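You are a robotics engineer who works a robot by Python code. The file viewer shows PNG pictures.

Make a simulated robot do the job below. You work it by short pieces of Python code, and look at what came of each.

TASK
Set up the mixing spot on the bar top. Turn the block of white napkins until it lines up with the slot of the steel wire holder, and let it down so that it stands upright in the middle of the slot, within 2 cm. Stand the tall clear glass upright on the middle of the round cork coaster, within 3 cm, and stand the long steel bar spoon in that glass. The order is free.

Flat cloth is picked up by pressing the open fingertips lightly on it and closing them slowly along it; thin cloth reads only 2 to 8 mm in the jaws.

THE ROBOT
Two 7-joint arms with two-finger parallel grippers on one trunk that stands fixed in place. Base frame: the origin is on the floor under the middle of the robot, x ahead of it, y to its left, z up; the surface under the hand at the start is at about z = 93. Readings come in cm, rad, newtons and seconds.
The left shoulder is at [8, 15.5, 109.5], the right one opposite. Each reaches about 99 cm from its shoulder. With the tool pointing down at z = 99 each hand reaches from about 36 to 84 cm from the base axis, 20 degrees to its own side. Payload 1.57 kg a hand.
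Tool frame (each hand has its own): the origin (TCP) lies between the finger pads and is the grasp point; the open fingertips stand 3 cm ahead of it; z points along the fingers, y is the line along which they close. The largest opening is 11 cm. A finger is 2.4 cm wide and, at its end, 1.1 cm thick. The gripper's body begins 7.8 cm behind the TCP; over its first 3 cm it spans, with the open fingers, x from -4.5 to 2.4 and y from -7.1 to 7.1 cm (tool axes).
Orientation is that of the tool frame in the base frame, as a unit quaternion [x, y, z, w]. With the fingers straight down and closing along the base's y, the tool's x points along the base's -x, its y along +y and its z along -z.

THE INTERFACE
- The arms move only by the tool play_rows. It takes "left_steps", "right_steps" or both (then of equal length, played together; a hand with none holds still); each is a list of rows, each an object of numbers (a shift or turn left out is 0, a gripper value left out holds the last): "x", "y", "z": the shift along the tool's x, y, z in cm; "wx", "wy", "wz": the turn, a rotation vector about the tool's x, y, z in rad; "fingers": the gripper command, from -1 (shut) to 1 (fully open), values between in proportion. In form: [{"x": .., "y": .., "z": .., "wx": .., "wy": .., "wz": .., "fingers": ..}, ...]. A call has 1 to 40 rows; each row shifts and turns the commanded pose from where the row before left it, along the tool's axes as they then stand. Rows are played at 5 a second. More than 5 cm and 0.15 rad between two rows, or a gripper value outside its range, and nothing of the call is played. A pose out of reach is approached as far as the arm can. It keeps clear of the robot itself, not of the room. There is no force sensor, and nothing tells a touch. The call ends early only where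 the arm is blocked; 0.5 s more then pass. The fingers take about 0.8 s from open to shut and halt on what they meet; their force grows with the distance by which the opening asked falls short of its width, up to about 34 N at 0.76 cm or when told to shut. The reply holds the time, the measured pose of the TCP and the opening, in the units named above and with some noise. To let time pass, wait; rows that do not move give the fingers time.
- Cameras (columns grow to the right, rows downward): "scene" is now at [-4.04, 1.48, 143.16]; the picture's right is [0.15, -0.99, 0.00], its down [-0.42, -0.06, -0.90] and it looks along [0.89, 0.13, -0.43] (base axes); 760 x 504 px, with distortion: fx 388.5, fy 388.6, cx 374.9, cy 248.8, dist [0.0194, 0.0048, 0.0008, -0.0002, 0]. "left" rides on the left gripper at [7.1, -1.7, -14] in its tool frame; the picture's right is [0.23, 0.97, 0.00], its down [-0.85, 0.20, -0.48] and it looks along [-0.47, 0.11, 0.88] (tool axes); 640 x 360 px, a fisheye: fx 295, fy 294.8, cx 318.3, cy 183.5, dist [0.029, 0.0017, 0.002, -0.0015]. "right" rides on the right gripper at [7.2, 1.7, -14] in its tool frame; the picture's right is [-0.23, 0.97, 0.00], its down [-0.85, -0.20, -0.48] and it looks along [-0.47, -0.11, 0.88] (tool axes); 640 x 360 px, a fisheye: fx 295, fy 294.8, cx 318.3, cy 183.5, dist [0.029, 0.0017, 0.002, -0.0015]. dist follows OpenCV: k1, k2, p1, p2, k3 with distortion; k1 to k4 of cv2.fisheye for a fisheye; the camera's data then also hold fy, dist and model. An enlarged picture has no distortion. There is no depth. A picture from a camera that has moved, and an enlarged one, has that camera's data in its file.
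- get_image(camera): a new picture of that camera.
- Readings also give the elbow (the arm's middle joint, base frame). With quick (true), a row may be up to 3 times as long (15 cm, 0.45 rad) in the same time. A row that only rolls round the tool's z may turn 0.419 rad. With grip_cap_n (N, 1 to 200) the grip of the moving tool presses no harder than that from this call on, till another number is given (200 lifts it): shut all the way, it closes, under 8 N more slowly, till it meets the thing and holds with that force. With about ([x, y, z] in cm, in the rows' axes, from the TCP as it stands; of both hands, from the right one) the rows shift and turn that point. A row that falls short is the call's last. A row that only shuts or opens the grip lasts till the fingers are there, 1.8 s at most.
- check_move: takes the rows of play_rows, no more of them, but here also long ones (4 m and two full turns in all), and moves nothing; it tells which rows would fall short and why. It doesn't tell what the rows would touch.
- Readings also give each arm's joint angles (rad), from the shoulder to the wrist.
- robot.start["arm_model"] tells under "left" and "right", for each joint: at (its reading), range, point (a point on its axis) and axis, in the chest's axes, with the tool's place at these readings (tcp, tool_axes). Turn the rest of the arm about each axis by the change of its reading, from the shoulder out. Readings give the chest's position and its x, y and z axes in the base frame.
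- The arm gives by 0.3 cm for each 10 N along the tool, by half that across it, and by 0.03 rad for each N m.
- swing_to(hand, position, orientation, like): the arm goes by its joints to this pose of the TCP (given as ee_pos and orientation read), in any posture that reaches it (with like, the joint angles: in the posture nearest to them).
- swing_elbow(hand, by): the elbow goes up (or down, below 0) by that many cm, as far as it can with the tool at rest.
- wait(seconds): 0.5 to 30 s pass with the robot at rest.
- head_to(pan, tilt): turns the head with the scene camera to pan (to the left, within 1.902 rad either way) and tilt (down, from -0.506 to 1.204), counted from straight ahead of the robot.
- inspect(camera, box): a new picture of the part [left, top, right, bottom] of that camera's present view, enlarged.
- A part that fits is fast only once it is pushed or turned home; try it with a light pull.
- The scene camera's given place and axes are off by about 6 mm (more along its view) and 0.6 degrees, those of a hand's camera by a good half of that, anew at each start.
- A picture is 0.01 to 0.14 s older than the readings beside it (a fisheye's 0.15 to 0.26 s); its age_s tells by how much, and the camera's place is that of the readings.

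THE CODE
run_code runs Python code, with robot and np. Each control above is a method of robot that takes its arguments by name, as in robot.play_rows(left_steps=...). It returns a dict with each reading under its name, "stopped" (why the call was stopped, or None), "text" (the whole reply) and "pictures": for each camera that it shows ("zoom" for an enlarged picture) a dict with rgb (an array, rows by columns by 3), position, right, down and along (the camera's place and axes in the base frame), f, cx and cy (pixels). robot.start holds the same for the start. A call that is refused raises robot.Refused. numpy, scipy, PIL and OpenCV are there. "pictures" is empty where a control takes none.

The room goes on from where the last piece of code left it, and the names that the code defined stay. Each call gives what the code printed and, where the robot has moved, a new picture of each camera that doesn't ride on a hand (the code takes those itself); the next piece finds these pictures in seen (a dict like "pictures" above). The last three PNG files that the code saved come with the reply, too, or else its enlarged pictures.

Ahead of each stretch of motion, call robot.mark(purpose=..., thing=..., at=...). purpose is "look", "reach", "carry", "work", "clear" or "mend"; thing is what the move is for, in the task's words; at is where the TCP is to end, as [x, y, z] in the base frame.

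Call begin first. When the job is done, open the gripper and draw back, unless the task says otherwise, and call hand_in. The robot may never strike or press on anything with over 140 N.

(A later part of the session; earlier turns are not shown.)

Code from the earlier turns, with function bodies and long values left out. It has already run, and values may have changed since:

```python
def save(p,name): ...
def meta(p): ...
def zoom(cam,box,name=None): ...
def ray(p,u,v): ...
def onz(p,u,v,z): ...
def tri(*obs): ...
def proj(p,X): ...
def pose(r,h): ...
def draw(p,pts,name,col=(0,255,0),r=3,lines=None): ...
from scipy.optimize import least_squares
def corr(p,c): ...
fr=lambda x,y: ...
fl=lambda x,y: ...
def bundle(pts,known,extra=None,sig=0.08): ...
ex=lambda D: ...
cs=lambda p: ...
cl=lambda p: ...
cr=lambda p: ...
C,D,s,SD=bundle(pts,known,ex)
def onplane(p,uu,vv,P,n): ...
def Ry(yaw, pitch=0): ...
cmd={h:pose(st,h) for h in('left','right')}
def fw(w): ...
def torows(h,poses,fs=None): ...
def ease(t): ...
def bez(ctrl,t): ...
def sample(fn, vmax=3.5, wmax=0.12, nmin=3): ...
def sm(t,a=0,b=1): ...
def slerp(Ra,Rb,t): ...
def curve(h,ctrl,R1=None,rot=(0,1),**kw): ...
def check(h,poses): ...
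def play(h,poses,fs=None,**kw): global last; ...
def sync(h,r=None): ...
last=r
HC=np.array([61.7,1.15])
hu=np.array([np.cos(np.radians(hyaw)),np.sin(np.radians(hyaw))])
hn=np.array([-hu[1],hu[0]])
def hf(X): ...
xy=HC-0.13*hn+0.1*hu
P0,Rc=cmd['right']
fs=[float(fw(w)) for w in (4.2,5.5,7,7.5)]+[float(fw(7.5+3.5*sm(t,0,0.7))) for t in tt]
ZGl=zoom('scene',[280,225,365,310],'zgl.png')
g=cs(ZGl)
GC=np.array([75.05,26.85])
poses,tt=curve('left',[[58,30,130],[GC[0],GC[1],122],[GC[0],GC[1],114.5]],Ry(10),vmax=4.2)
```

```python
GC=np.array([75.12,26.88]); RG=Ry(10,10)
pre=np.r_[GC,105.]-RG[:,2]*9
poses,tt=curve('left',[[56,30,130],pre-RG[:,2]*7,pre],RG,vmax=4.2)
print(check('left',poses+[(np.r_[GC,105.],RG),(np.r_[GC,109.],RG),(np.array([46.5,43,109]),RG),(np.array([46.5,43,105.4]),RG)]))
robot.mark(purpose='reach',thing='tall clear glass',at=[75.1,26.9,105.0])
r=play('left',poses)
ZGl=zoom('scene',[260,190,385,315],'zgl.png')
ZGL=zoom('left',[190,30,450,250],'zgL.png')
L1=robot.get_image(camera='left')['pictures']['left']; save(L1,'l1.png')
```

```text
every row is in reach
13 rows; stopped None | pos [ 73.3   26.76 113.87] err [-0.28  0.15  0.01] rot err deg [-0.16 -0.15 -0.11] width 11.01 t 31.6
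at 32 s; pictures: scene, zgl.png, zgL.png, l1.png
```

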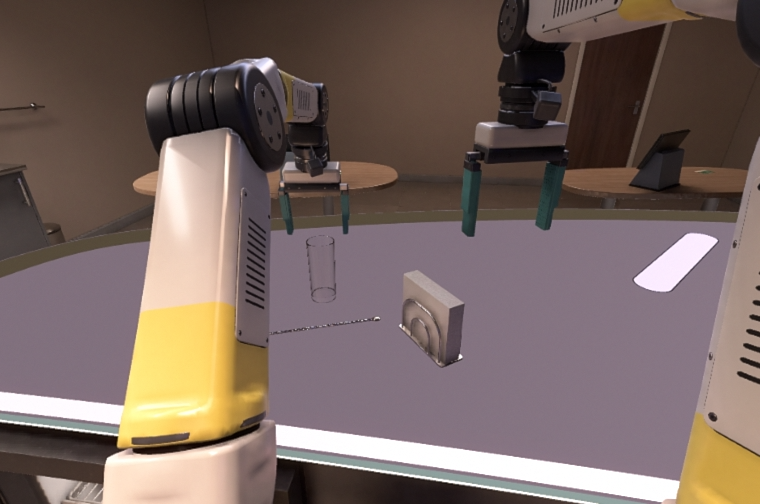

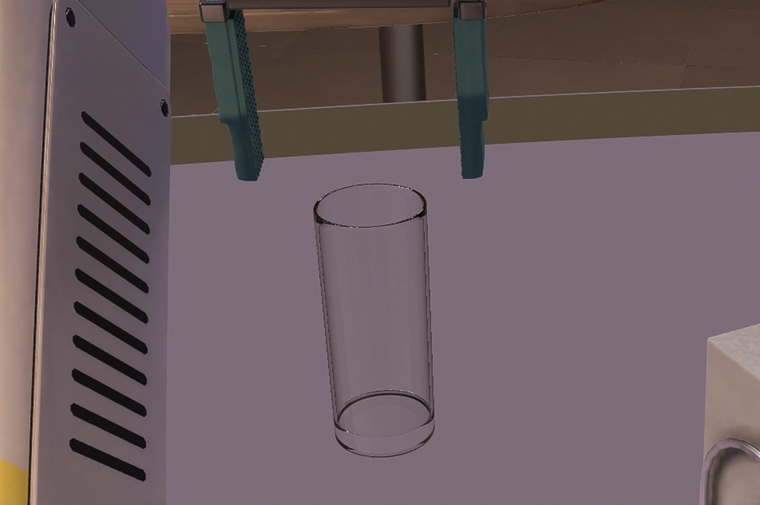

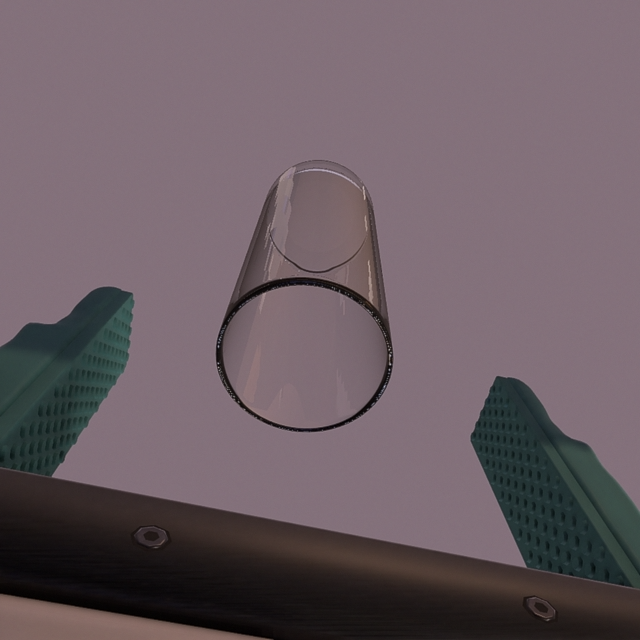

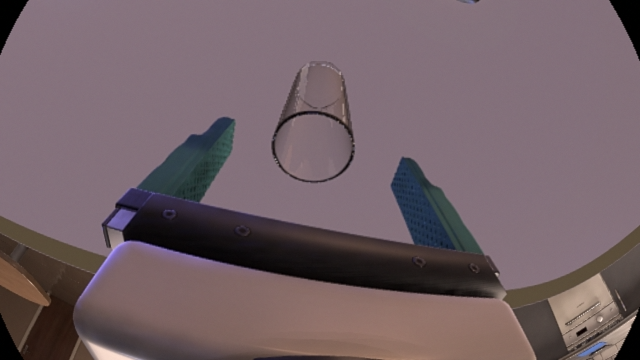

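```python
def fitcircle(obs,x0):
    def res(x):
        o=[]
        for p,uvs in obs:
            for u,v in uvs:
                X=onz(p,u,v,x[2]); o.append(np.hypot(X[0]-x[0],X[1]-x[1])-x[3])
        return o
    s=least_squares(res,x0); return s.x,np.abs(s.fun).max()
print(fitcircle([(cl(ZGL),[(215,357),(393,355),(303,277),(305,433),(243,297),(368,302)]),(cs(ZGl),[(313,210),(427,203),(372,183),(368,228)])],[75,27,108,3.1]))
```

```text
(array([ 75.2 ,  26.81, 107.98,   3.17]), np.float64(0.1171116105700678))
at 32 s; pictures: none, as the robot has not moved
```

```python
GC=np.array([75.2,26.81])
poses,tt=curve('left',[np.r_[GC+[0.1,-0.05],104.8]],vmax=2.2)
r=play('left',poses)
ZGl=zoom('scene',[260,190,385,315],'zgl.png')
ZGL=zoom('left',[190,30,450,250],'zgL.png')
```

```text
7 rows; stopped None | pos [ 75.08  26.73 104.95] err [-0.22 -0.03  0.15] rot err deg [-0.16 -0.15 -0.11] width 11.01 t 33.5
at 34 s; pictures: scene, zgl.png, zgL.png
```

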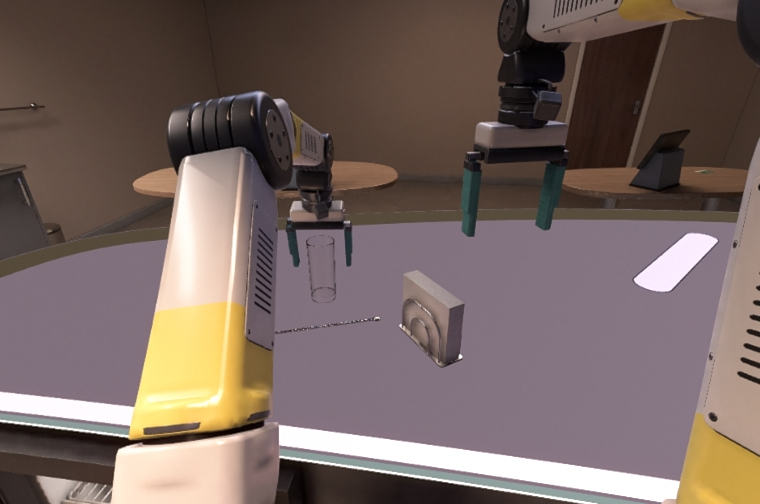

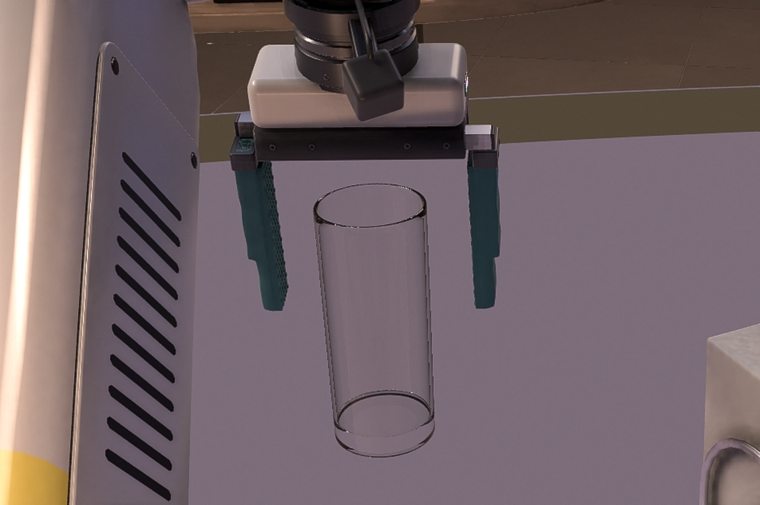

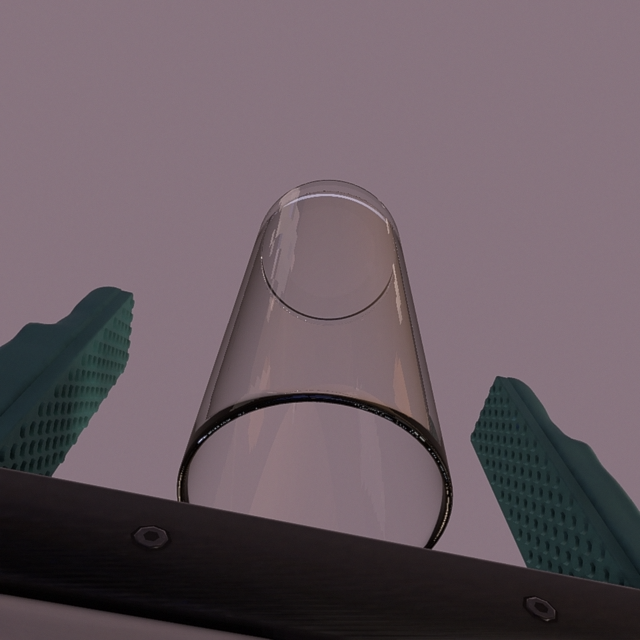

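```python
r=robot.play_rows(left_steps=[{'fingers':-1}],grip_cap_n=15); last=r
print(r['left_ee_pos'],r['left_orientation'],r['left_width'],r['clock'])
ZGl=zoom('scene',[260,190,385,315],'zgl.png')
ZGL=zoom('left',[190,30,450,250],'zgL.png')
ZC=zoom('right',[470,70,600,180],'zc.png')
```

```text
[75.19, 26.79, 104.97] [-0.086, 0.992, 0.006, 0.089] 6.31 36.7
at 37 s; pictures: scene, zgl.png, zgL.png, zc.png
```

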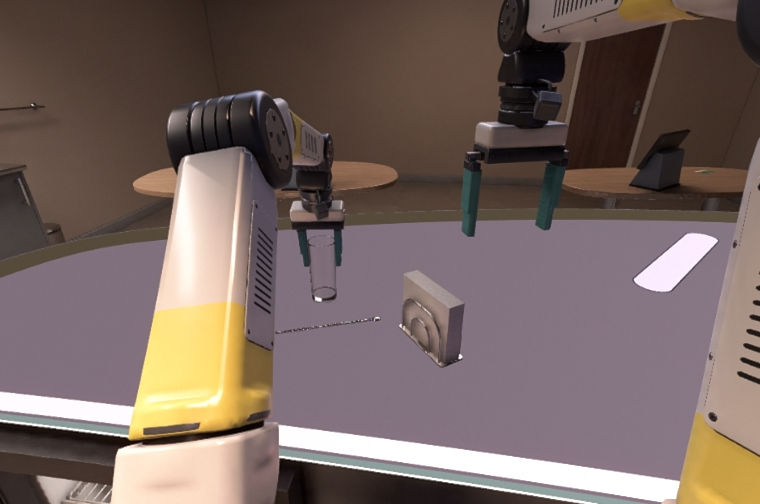

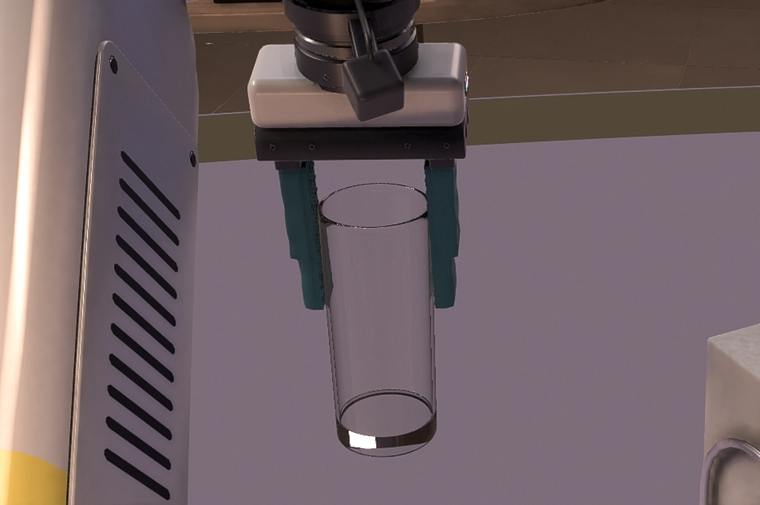

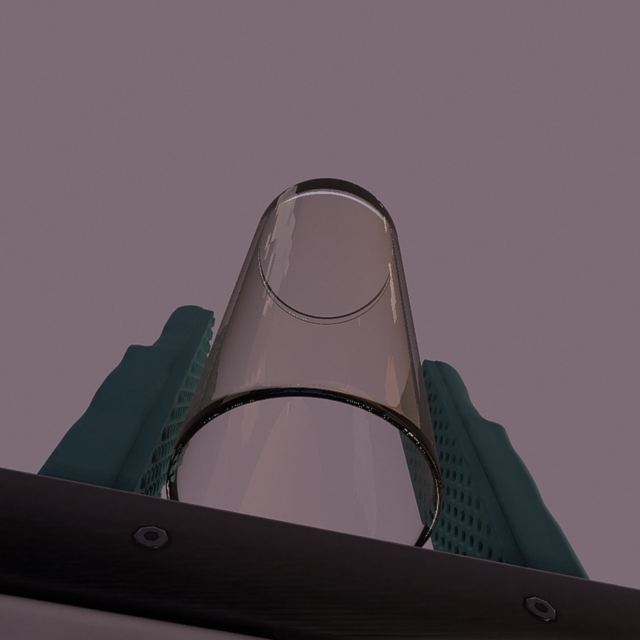

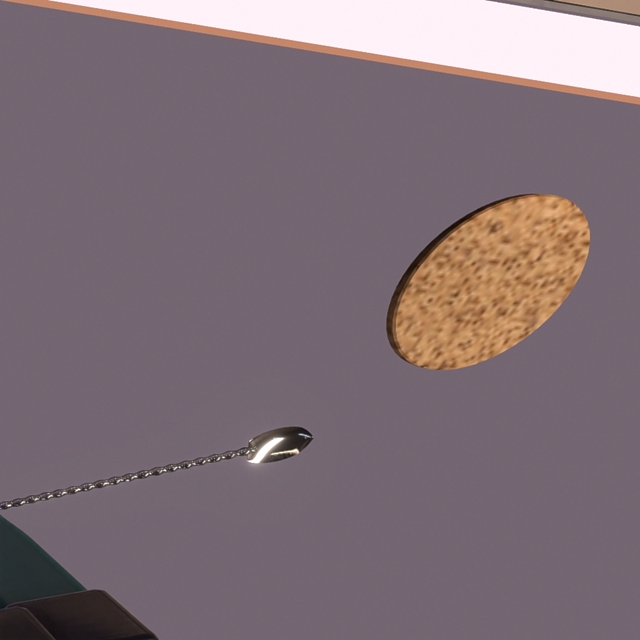

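```python
print(onz(cr(ZC),491,283,93.6))
CC=np.array([46.54,43.06])
P0,Rc=cmd['left']
poses,tt=curve('left',[P0+[0,0,8],[60,35,113],np.r_[CC,113.],np.r_[CC,107.0]],vmax=3.3)
print(check('left',poses))
robot.mark(purpose='carry',thing='tall clear glass',at=[46.54,43.06,105.45])
r=play('left',poses)
ZGl=zoom('scene',[130,260,280,400],'zgl.png')
ZGL=zoom('left',[190,30,450,250],'zgL.png')
ZC=zoom('right',[470,70,630,210],'zc.png')
```

```text
[46.39 42.87 93.6 ]
every row is in reach
15 rows; stopped None | pos [ 46.66  42.96 107.01] err [ 0.12 -0.1   0.01] rot err deg [-0.27 -0.28 -0.12] width 6.31 t 40.7
at 41 s; pictures: scene, zgl.png, zgL.png, zc.png
```

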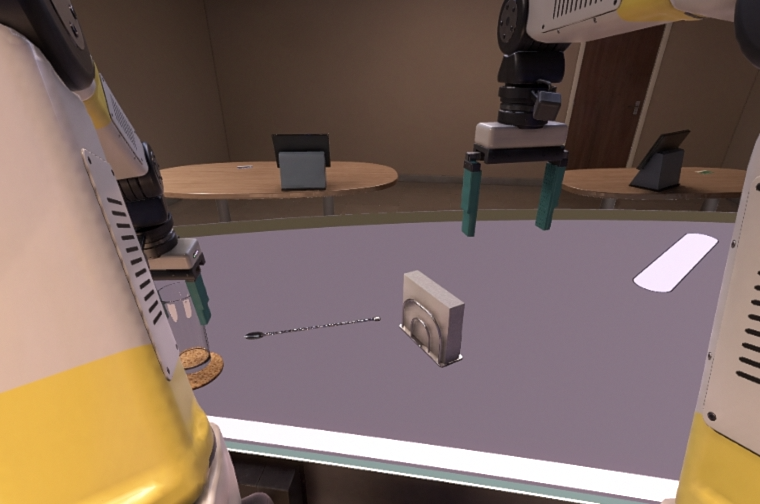

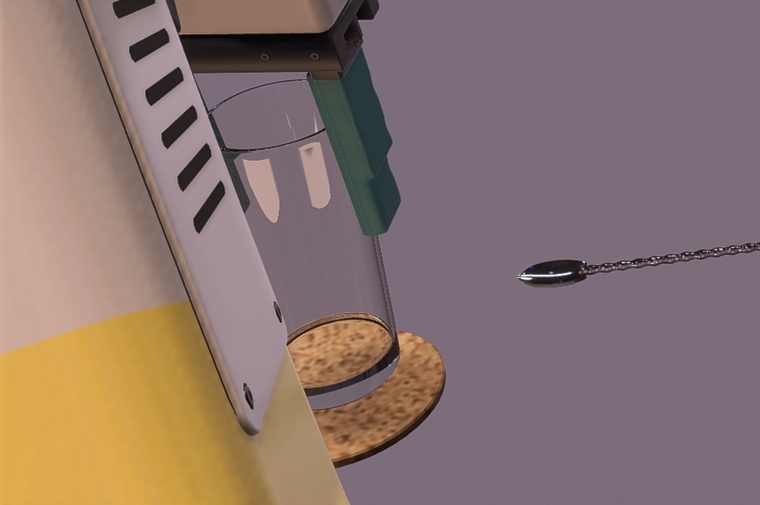

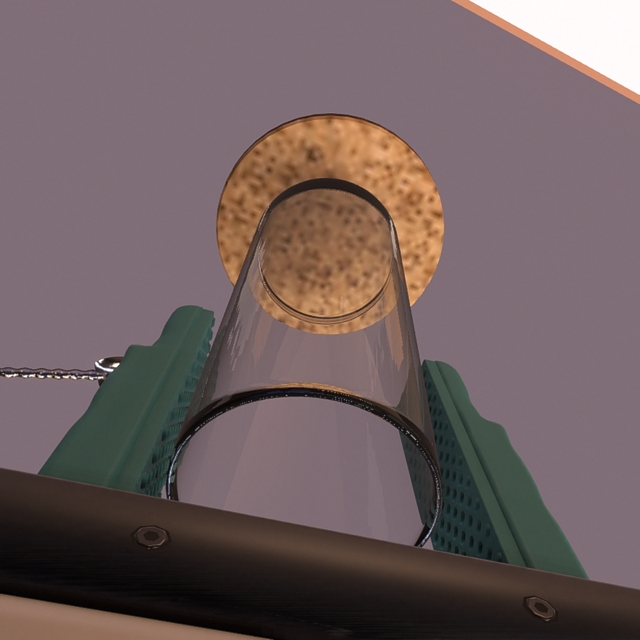

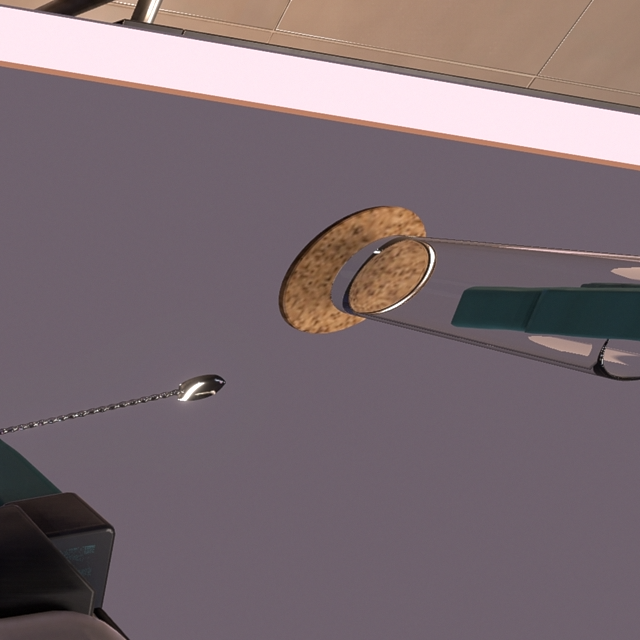

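```python
def fitc(p,uvs,z):
    X=np.array([onz(p,u,v,z)[:2] for u,v in uvs])
    s=least_squares(lambda x:np.linalg.norm(X-x[:2],axis=1)-x[2],np.r_[X.mean(0),3]); return s.x
gl=cl(ZGL)
c=fitc(gl,[(219,222),(445,222),(331,116),(330,335),(250,148),(412,145)],93.6); print('coaster',c)
b=fitc(gl,[(330,179),(262,222),(397,232),(290,188),(372,193),(325,319)],93.12+2.04); print('glass foot',b)
dxy=c[:2]-b[:2]; print(dxy)
P0,Rc=cmd['left']
assert np.linalg.norm(dxy)<1
poses,tt=curve('left',[np.r_[P0[:2]+dxy,106.3],np.r_[P0[:2]+dxy,105.25]],vmax=0.7)
r=play('left',poses)
ZGl=zoom('scene',[130,260,280,400],'zgl.png')
ZGL=zoom('left',[190,30,450,250],'zgL.png')
ZC=zoom('right',[510,95,600,175],'zc.png')
```

```text
coaster [46.79 43.15  4.81]
glass foot [46.93 43.09  2.97]
[-0.14  0.06]
6 rows; stopped None | pos [ 46.58  42.91 105.45] err [ 0.18 -0.21  0.2 ] rot err deg [-0.37 -0.4  -0.13] width 6.31 t 42.0
at 42 s; pictures: scene, zgl.png, zgL.png, zc.png
```

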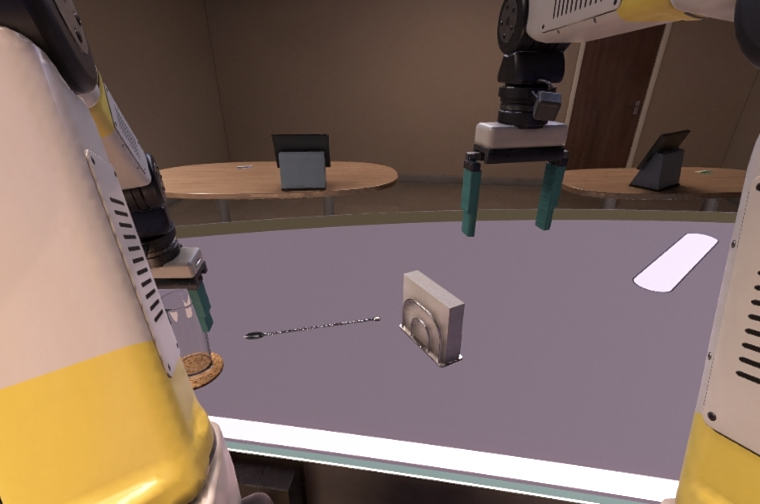

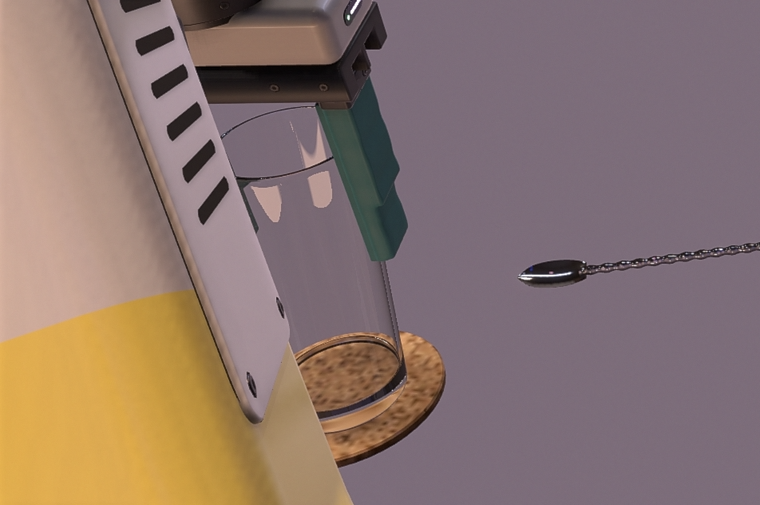

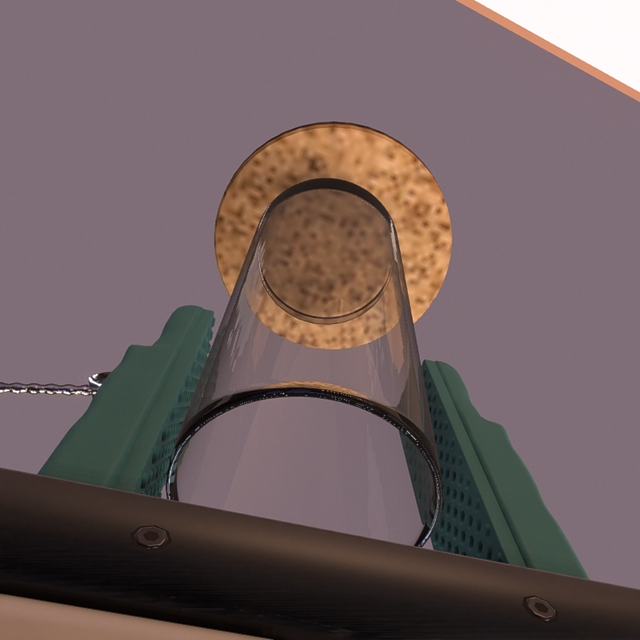

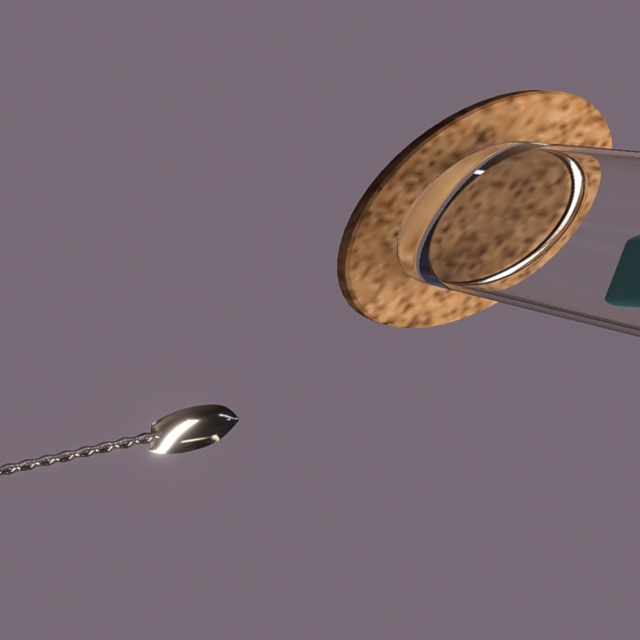

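```python
T=D['sp_tip'].copy(); Kb=D['sp_knob'].copy()
a=(T-Kb)[:2]; a/=np.linalg.norm(a); syaw=np.degrees(np.arctan2(-a[1],-a[0])); print(syaw)
SG=T[:2]-20*a; print(SG)
P0,Rc=cmd['left']
for fy in(-67,-50,-35):
    seq=[(P0+[0,0,10],Rc),(np.r_[SG,108.],Ry(syaw)),(np.r_[SG,96.3],Ry(syaw)),(np.r_[SG,112.],Ry(syaw,10)),(np.array([56,32,128.]),Ry((syaw+fy)/2,55)),(np.array([47,42.5,131.]),Ry(fy,88)),(np.array([48,40,114.]),Ry(fy,72))]
    print(fy,check('left',seq))
print(last['text'])
save(robot.get_image(camera='left')['pictures']['left'],'l2.png')
save(robot.get_image(camera='right')['pictures']['right'],'r2.png')
```

```text
-66.81951366539538
[64.7  20.06]
-67 every row is in reach
-50 every row is in reach
-35 every row is in reach
clock: 42.0
left_ee_pos: [46.58, 42.91, 105.45]
left_orientation: [-0.086, 0.992, 0.004, 0.09]
left_width: 6.31
left_joint angles: [0.517, 0.134, -0.094, 1.965, -0.047, 0.787, -0.421]
left_elbow: [15.97, 26.13, 146.62]
right_ee_pos: [53.75, -9.12, 124.25]
right_orientation: [-0.176, 0.984, -0.001, 0.004]
right_width: 10.98
right_joint angles: [-0.227, 0.209, 0.052, 1.47, -0.168, 1.499, -0.061]
right_elbow: [19.48, -18.75, 147.0]
left joints allow a turn about the tool's z of: [2.618, -3.491]
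chest position: [8.32, 0.05, 109.48]
chest axes: [[1.0, 0.0, -0.0026], [0.0, 1.0, -0.0006], [0.0026, 0.0006, 1.0]]
head pan, tilt: [0.147, 0.442]
at 42 s; pictures: scene, l2.png, r2.png
```

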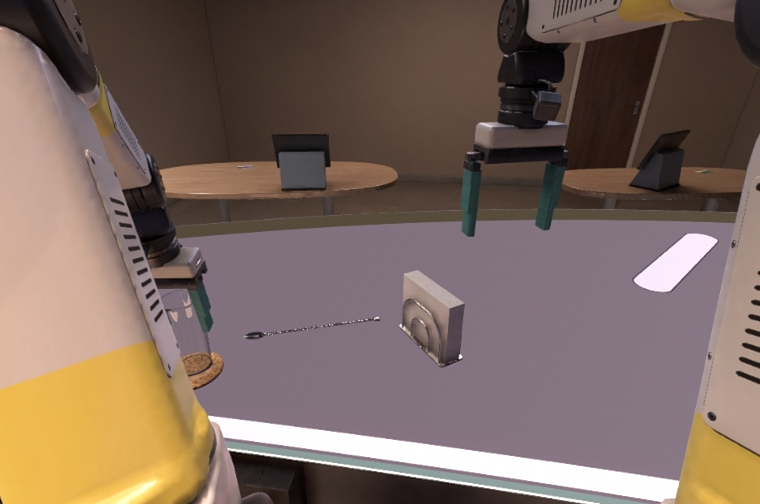

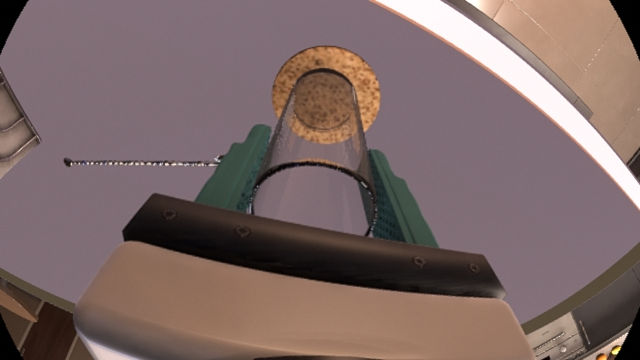

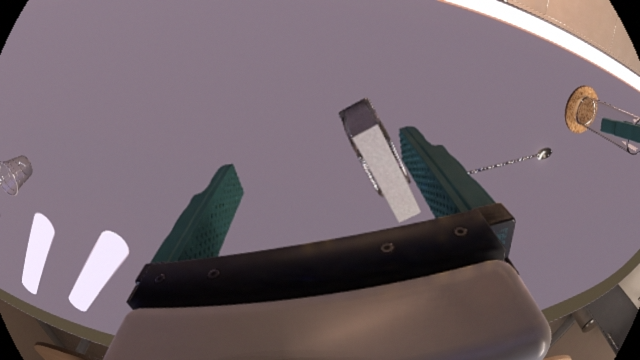

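```python
P0,Rc=cmd['left']
up=P0+np.array([0.3,-0.2,9.5])
robot.mark(purpose='clear',thing='tall clear glass',at=[float(v) for v in up])
poses,tt=curve('left',[up],vmax=3.0)
poses=[(P0,Rc)]*4+poses
fs=[float(fw(w)) for w in (7,8.2,9.5,10)]+[float(fw(10))]*len(tt)
r=play('left',poses,fs)
robot.mark(purpose='reach',thing='long steel bar spoon',at=[float(SG[0]),float(SG[1]),96.3])
poses,tt=curve('left',[[55,32,119],np.r_[SG,114.],np.r_[SG,101.]],Ry(syaw),rot=(0,0.9),vmax=3.5,wmax=0.135)
r=play('left',poses,[float(fw(10-6*sm(t,0.25,0.9))) for t in tt])
ZS1=zoom('scene',[235,270,400,370],'zs1.png')
ZS2=zoom('left',[170,0,470,260],'zs2.png')
L2=robot.get_image(camera='left')['pictures']['left']; save(L2,'l2.png')
```

```text
10 rows; stopped None | pos [ 46.61  42.86 114.86] err [-0.09 -0.06  0.11] rot err deg [-0.06 -0.14  0.02] width 9.97 t 45.8
16 rows; stopped None | pos [ 64.5   20.09 101.05] err [-0.2   0.03  0.05] rot err deg [ 0.06  0.1  -0.08] width 5.21 t 49.5
at 50 s; pictures: scene, zs1.png, zs2.png, l2.png
```

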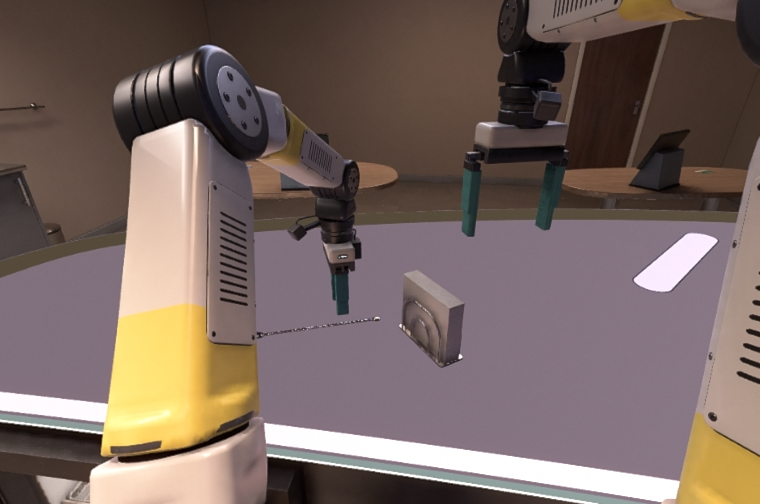

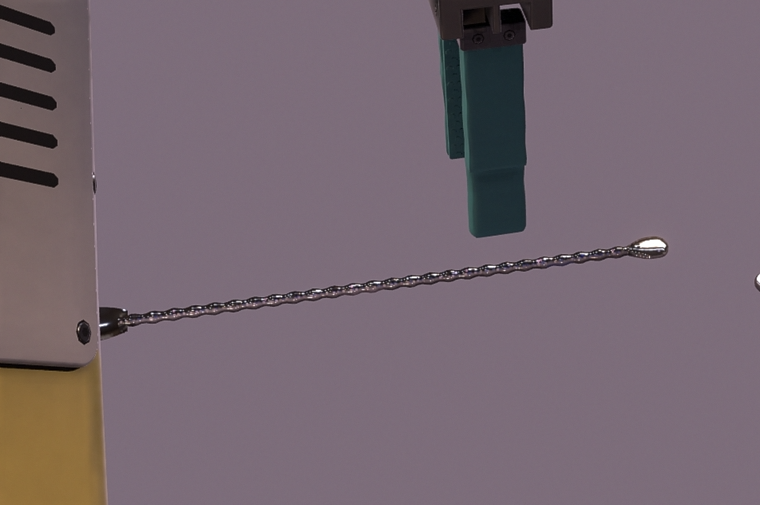

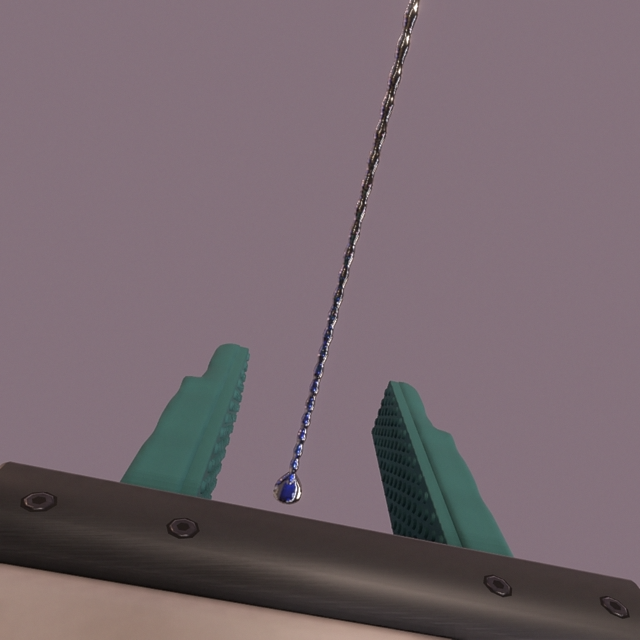

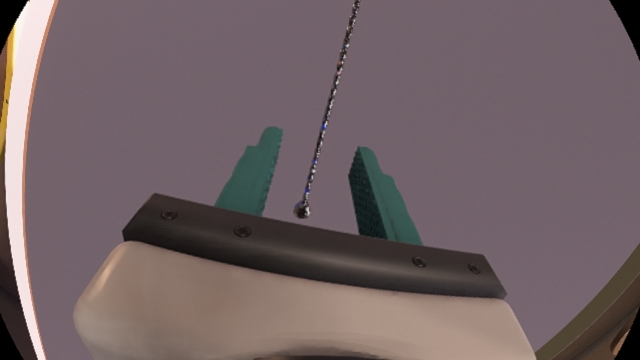

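```python
s1=cs(ZS1); s2=cl(ZS2)
print('knob',tri((s1,652,247),(s2,289,489)))
def planeN(p,uv1,uv2):
    o,d1=ray(p,*uv1); _,d2=ray(p,*uv2); n=np.cross(d1,d2); return o,n/np.linalg.norm(n)
o1,n1=planeN(s1,(135,319),(625,251))
P,Rm=pose(last,'left')
for uv in((413,5),(378,145),(340,290),(315,385),(296,465)):
    X=onplane(s2,*uv,o1,n1); print(X, Rm.T@(X-P), onz(s2,*uv,93.55))
print('shaft dia',15/s2['f']*np.linalg.norm(onz(s2,413,5,93.55)-s2['position']),'knob dia',29/s2['f']*((onz(s2,289,489,93.6)-s2['position'])@s2['along']))
print(proj(s1,[P+Rm@[x,y,3] for x in(-1.2,1.2) for y in(-3.7,-2.6,2.6)]))
print(proj(s2,[P+Rm@[x,y,3] for x in(-1.2,1.2) for y in(-2.6,2.6)]))
```

```text
knob (array([67.85, 12.88, 93.14]), array([0.09, 0.09]))
[59.79 31.76 93.48] [12.57  0.26  7.59] [59.8  31.74 93.55]
[61.46 27.93 93.4 ] [8.39 0.29 7.66] [61.45 27.91 93.55]
[63.59 22.82 93.35] [2.86 0.25 7.7 ] [63.56 22.85 93.55]
[65.34 18.64 93.32] [-1.67  0.21  7.73] [65.28 18.72 93.55]
[67.2  14.44 93.2 ] [-6.27  0.28  7.84] [67.09 14.62 93.55]
shaft dia 0.6789955466781498 knob dia 1.5168817288180019
[[524.25 228.33]
 [519.62 214.72]
 [499.14 154.58]
 [470.25 236.12]
 [466.24 222.32]
 [448.55 161.39]]
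[[245.72 404.88]
 [376.92 432.86]
 [256.79 345.28]
 [395.58 376.78]]
at 50 s; pictures: none, as the robot has not moved
```

```python
P0,Rc=cmd['left']
xy=(P+Rm@[0,0.3,0])[:2]
poses,tt=curve('left',[np.r_[xy,98.],np.r_[xy,96.0]],vmax=1.3)
r=play('left',poses,[float(fw(3.5))]*len(tt))
ZS1=zoom('scene',[300,290,390,350],'zs1.png')
ZS2=zoom('left',[230,60,410,230],'zs2.png')
P,Rm=pose(last,'left')
s1=cs(ZS1); s2=cl(ZS2)
print(proj(s1,[P+Rm@[x,y,3] for x in(-1.2,1.2) for y in(-2.85,-1.75,1.75)]))
print(proj(s2,[P+Rm@[x,y,3] for x in(-1.2,1.2) for y in(-1.75,1.75)]))
```

```text
7 rows; stopped None | pos [64.88 20.11 96.01] err [ 0.1  -0.1   0.01] rot err deg [ 0.1  -0.06 -0.02] width 4.54 t 52.4
[[415.35 349.05]
 [407.13 323.41]
 [382.22 245.67]
 [320.66 363.75]
 [313.5  337.77]
 [291.79 259.03]]
[[218.76 413.64]
 [387.99 449.55]
 [242.32 301.7 ]
 [421.36 342.09]]
at 53 s; pictures: scene, zs1.png, zs2.png
```

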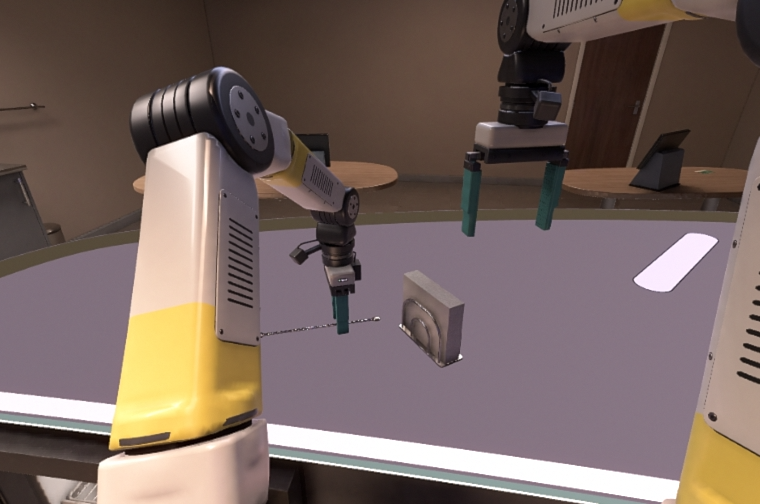

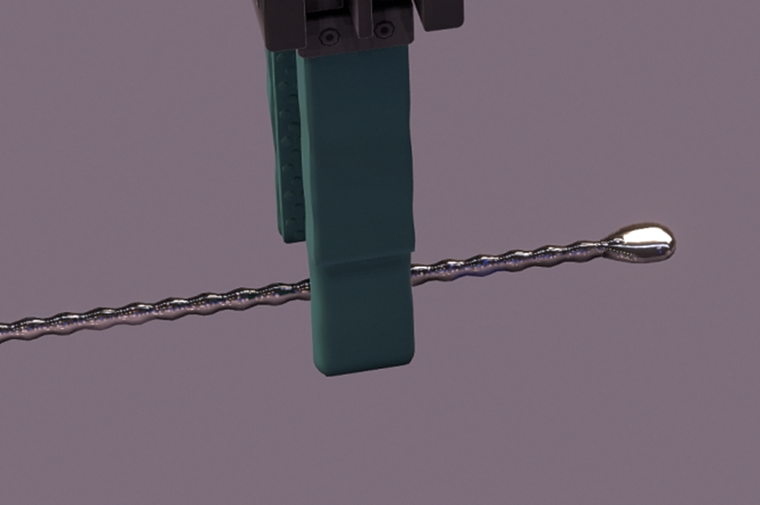

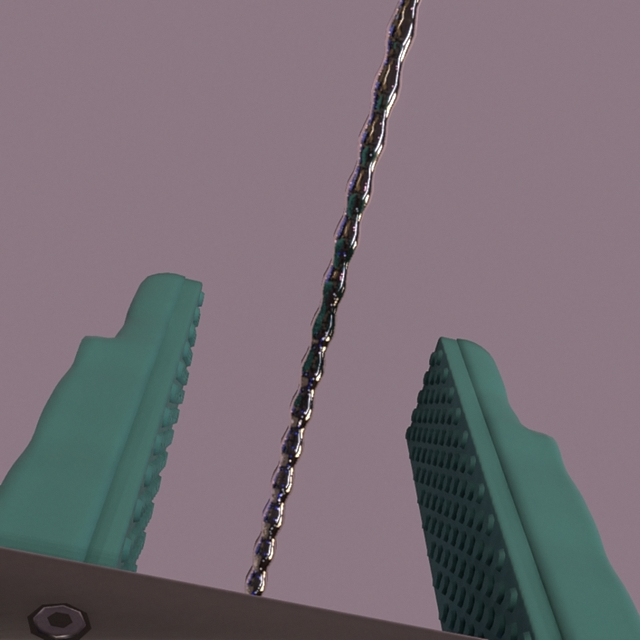

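```python
P0,Rc=cmd['left']
r=play('left',[(P0-[0,0,0.2],Rc),(P0-[0,0,0.35],Rc)])
print(r['chest position'])
ZS1=zoom('scene',[300,290,390,350],'zs1.png')
ZS2=zoom('left',[230,60,410,230],'zs2.png')
```

```text
2 rows; stopped None | pos [64.94 20.16 95.85] err [ 0.16 -0.05  0.2 ] rot err deg [-0.   -0.   -0.02] width 4.02 t 54.2
[8.34, -0.07, 109.46]
at 54 s; pictures: scene, zs1.png, zs2.png
```

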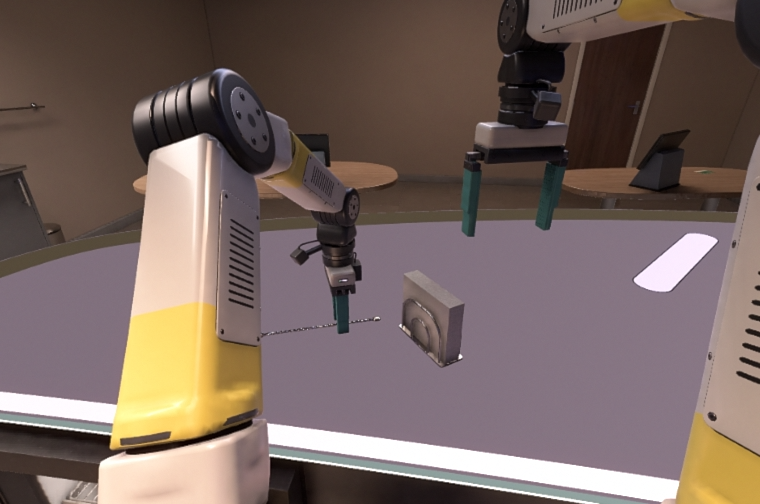

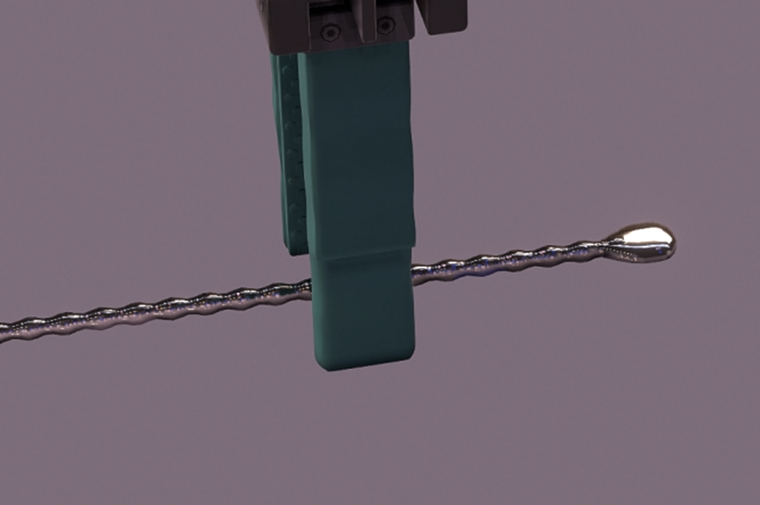

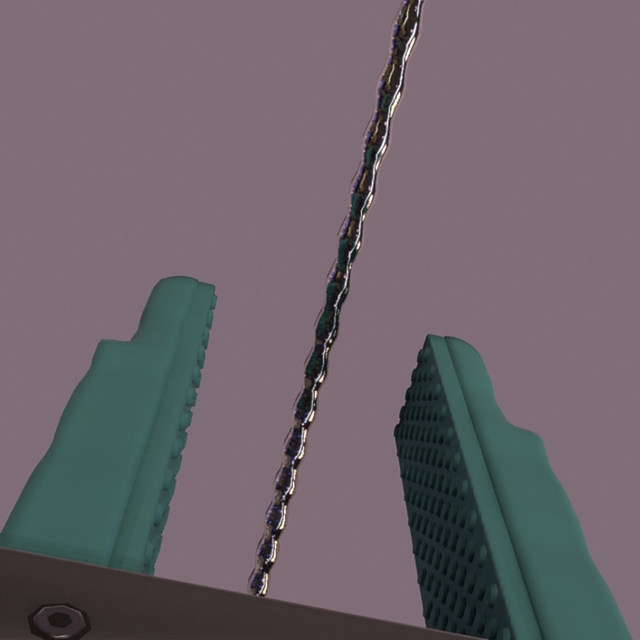

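```python
r=robot.play_rows(left_steps=[{'fingers':-1}],grip_cap_n=34); last=r
print(r['left_ee_pos'],r['left_orientation'],r['left_width'],r['clock'])
ZS1=zoom('scene',[255,280,390,370],'zs1.png')
ZS2=zoom('left',[230,60,410,230],'zs2.png')
ZC=zoom('right',[480,70,640,210],'zc.png')
```

```text
[64.99, 20.16, 96.03] [0.551, 0.835, 0.001, 0.0] 0.32 54.8
at 55 s; pictures: scene, zs1.png, zs2.png, zc.png
```

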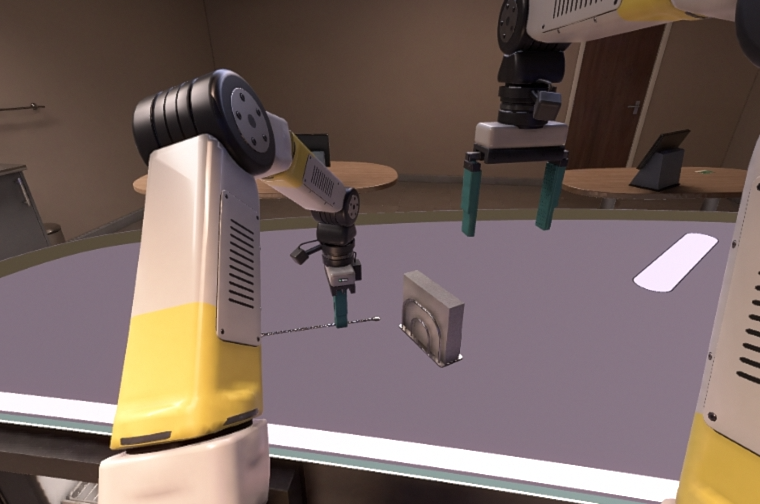

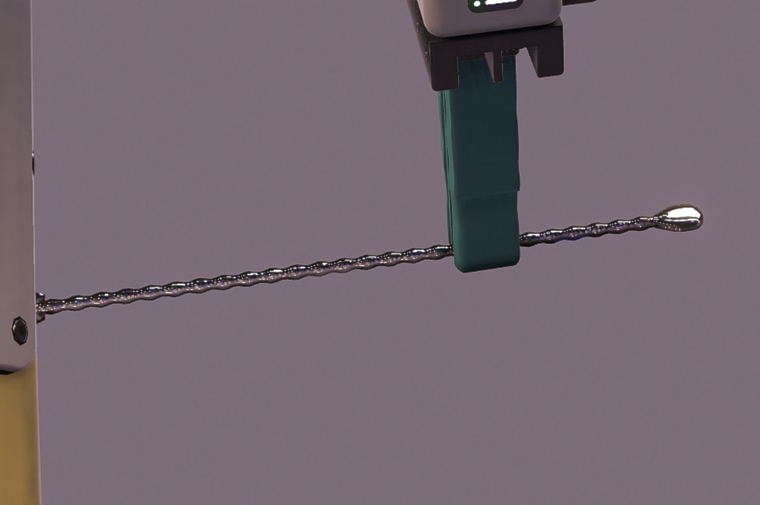

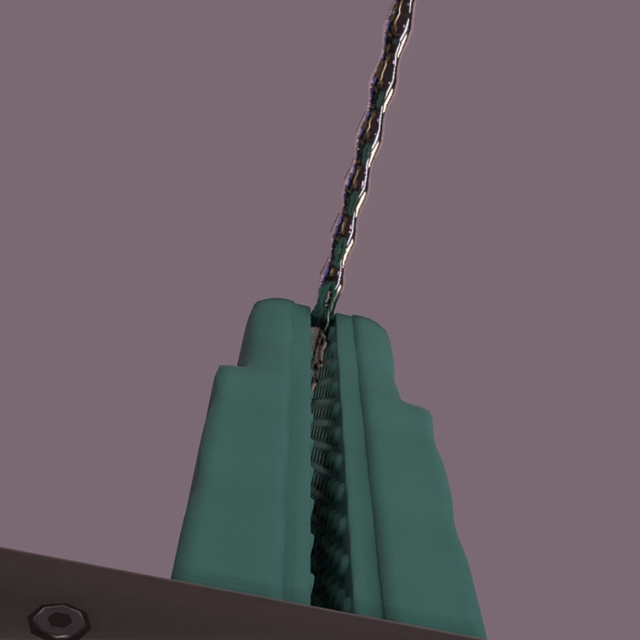

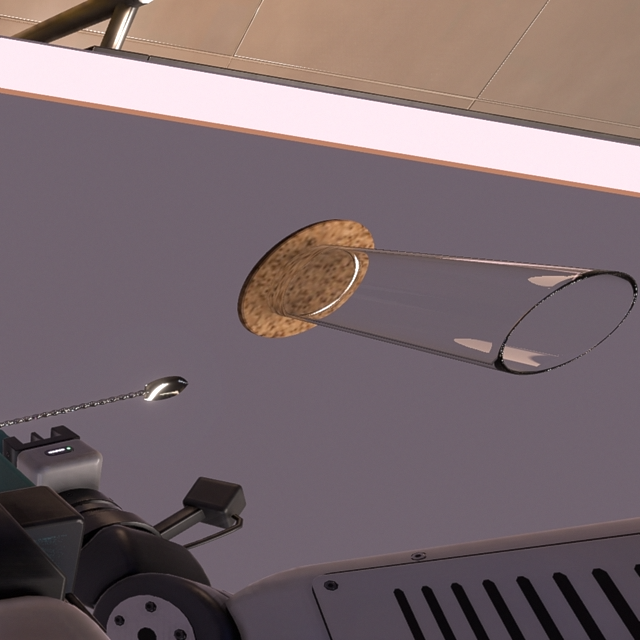

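```python
robot.mark(purpose='carry',thing='long steel bar spoon',at=[48.0,40.0,114.0])
P0,Rc=cmd['left']
poses,tt=curve('left',[P0+[0,0,6]],vmax=1.6)
r=play('left',poses)
ZS1=zoom('scene',[245,255,400,360],'zs1.png')
ZS2=zoom('left',[230,0,450,230],'zs2.png')
ZC=zoom('right',[440,100,600,220],'zc.png')
```

```text
7 rows; stopped None | pos [ 64.86  20.35 101.8 ] err [0.08 0.14 0.15] rot err deg [-0.03  0.16  0.08] width 0.32 t 56.5
at 57 s; pictures: scene, zs1.png, zs2.png, zc.png
```

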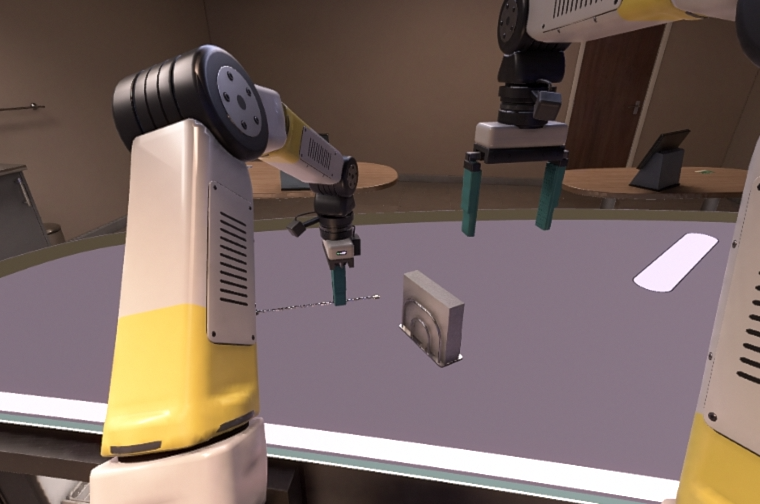

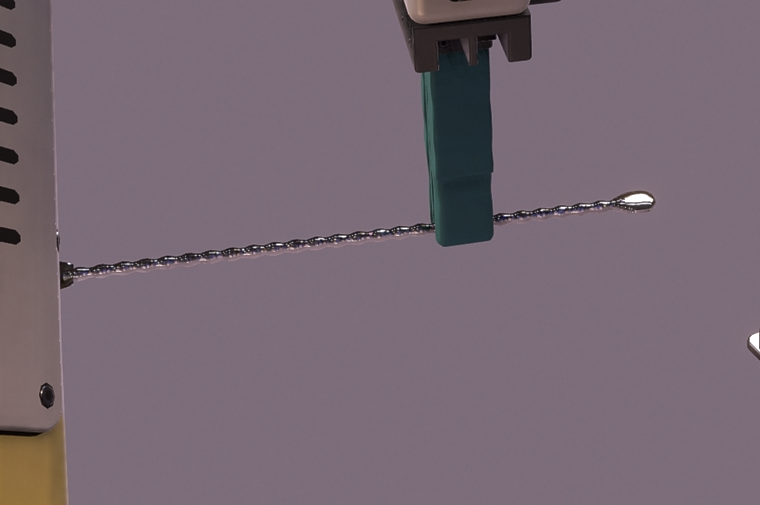

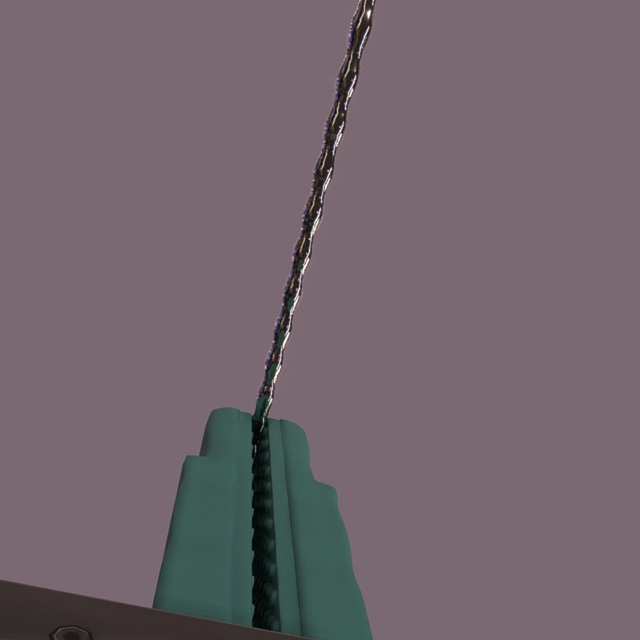

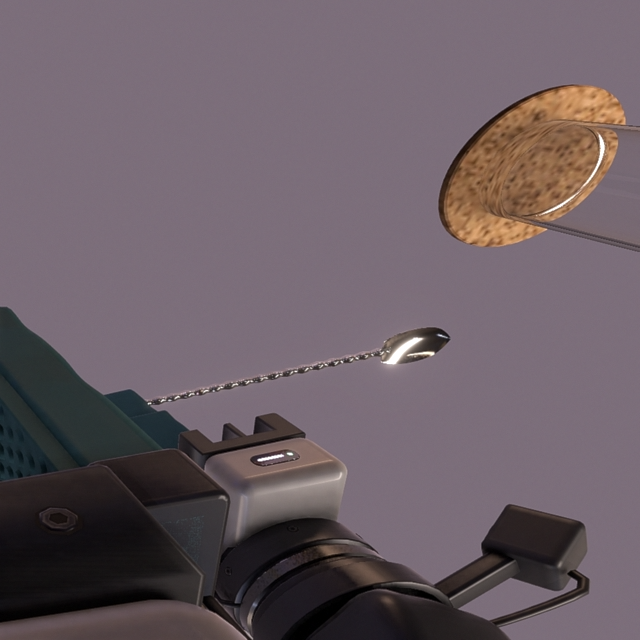

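```python
P,Rm=pose(last,'left')
s1=cs(ZS1); zc=cr(ZC)
neck,e=tri((s1,74,274),(zc,383,353)); print('neck',neck,e,Rm.T@(neck-P))
tip=onplane(zc,451,337,P,Rm[:,1]); print('tip',tip,Rm.T@(tip-P))
kn=onplane(s1,638,201,P,Rm[:,1]); print('knob',Rm.T@(kn-P))
nk=onplane(s1,74,274,P,Rm[:,1]); print('neck',Rm.T@(nk-P))
nk=onplane(zc,383,353,P,Rm[:,1]); print('neck r',Rm.T@(nk-P))
ZC2=zoom('right',[540,70,640,180],'zc2.png')
tipT=np.array([20.0,0,2.35])
GP=np.array([46.7,43.0])
fy=-55; RF=Ry(fy,75)
P0,Rc=cmd['left']; tip0=P0+Rc@tipT
ctrl=[tip0,tip0+[0,0,11],np.r_[GP+[2,-1],117.],np.r_[GP,111.]]
def fn(t):
    s_=sm(t,0,0.95); R_=Ry(syaw+(fy-syaw)*s_,75*s_); return bez(ctrl,t)-R_@tipT,R_
poses,tt=sample(fn,vmax=2.8,wmax=0.1)
for P_,R_ in poses:
    tp=P_+R_@tipT; cam=P_+R_@[9,-1.7,-14]
    print(P_,'tip',tp,'r %.1f'%np.linalg.norm(tp[:2]-GP),'cam',cam)
print(check('left',poses))
```

```text
neck [58.03 35.05 99.22] [0.1 0.1] [16.2  -0.47  2.59]
tip [56.62 39.5  98.39] [20.84 -0.    3.42]
knob [-8.09  0.    3.03]
neck [16.29  0.    2.78]
neck r [16.8  -0.    3.36]
[ 64.77  20.21 102.16] tip [56.9  38.6  99.79] r 11.1 cam [ 59.66  27.83 116.15]
[ 64.73  20.28 103.68] tip [ 56.83  38.62 101.08] r 11.0 cam [ 59.54  28.04 117.56]
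[ 64.58  20.52 106.13] tip [ 56.62  38.71 102.8 ] r 10.8 cam [ 59.14  28.71 119.67]
[ 64.33  20.91 108.76] tip [ 56.3   38.84 104.34] r 10.5 cam [ 58.53  29.71 121.75]
[ 64.    21.45 111.35] tip [ 55.92  39.   105.68] r 10.1 cam [ 57.76  30.93 123.64]
[ 63.57  22.13 113.89] tip [ 55.5   39.18 106.85] r 9.6 cam [ 56.87  32.31 125.35]
[ 63.05  22.96 116.37] tip [ 55.03  39.38 107.91] r 9.1 cam [ 55.86  33.81 126.87]
[ 62.43  23.93 118.77] tip [ 54.53  39.58 108.86] r 8.5 cam [ 54.73  35.42 128.2 ]
[ 61.69  25.06 121.08] tip [ 54.01  39.81 109.72] r 8.0 cam [ 53.5   37.1  129.31]
[ 60.84  26.33 123.26] tip [ 53.45  40.04 110.5 ] r 7.4 cam [ 52.17  38.84 130.2 ]
[ 59.86  27.73 125.3 ] tip [ 52.86  40.29 111.2 ] r 6.7 cam [ 50.74  40.61 130.86]
[ 58.75  29.27 127.18] tip [ 52.25  40.55 111.81] r 6.1 cam [ 49.22  42.4  131.27]
[ 57.51  30.92 128.86] tip [ 51.6   40.83 112.34] r 5.4 cam [ 47.63  44.18 131.43]
[ 56.13  32.67 130.3 ] tip [ 50.92  41.12 112.77] r 4.6 cam [ 45.97  45.92 131.31]
[ 54.63  34.48 131.46] tip [ 50.21  41.42 113.09] r 3.8 cam [ 44.26  47.59 130.91]
[ 52.99  36.36 132.31] tip [ 49.43  41.76 113.25] r 3.0 cam [ 42.49  49.21 130.2 ]
[ 51.19  38.27 132.74] tip [ 48.56  42.15 113.15] r 2.0 cam [ 40.65  50.75 129.11]
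[ 49.42  39.94 132.43] tip [ 47.58  42.58 112.55] r 1.0 cam [ 38.92  52.04 127.61]
[ 48.55  40.53 131.39] tip [ 46.88  42.91 111.47] r 0.2 cam [ 38.06  52.54 126.32]
[ 48.37  40.62 130.93] tip [ 46.7  43.  111. ] r 0.0 cam [ 37.88  52.63 125.86]
every row is in reach
at 57 s; pictures: scene, zc2.png
```

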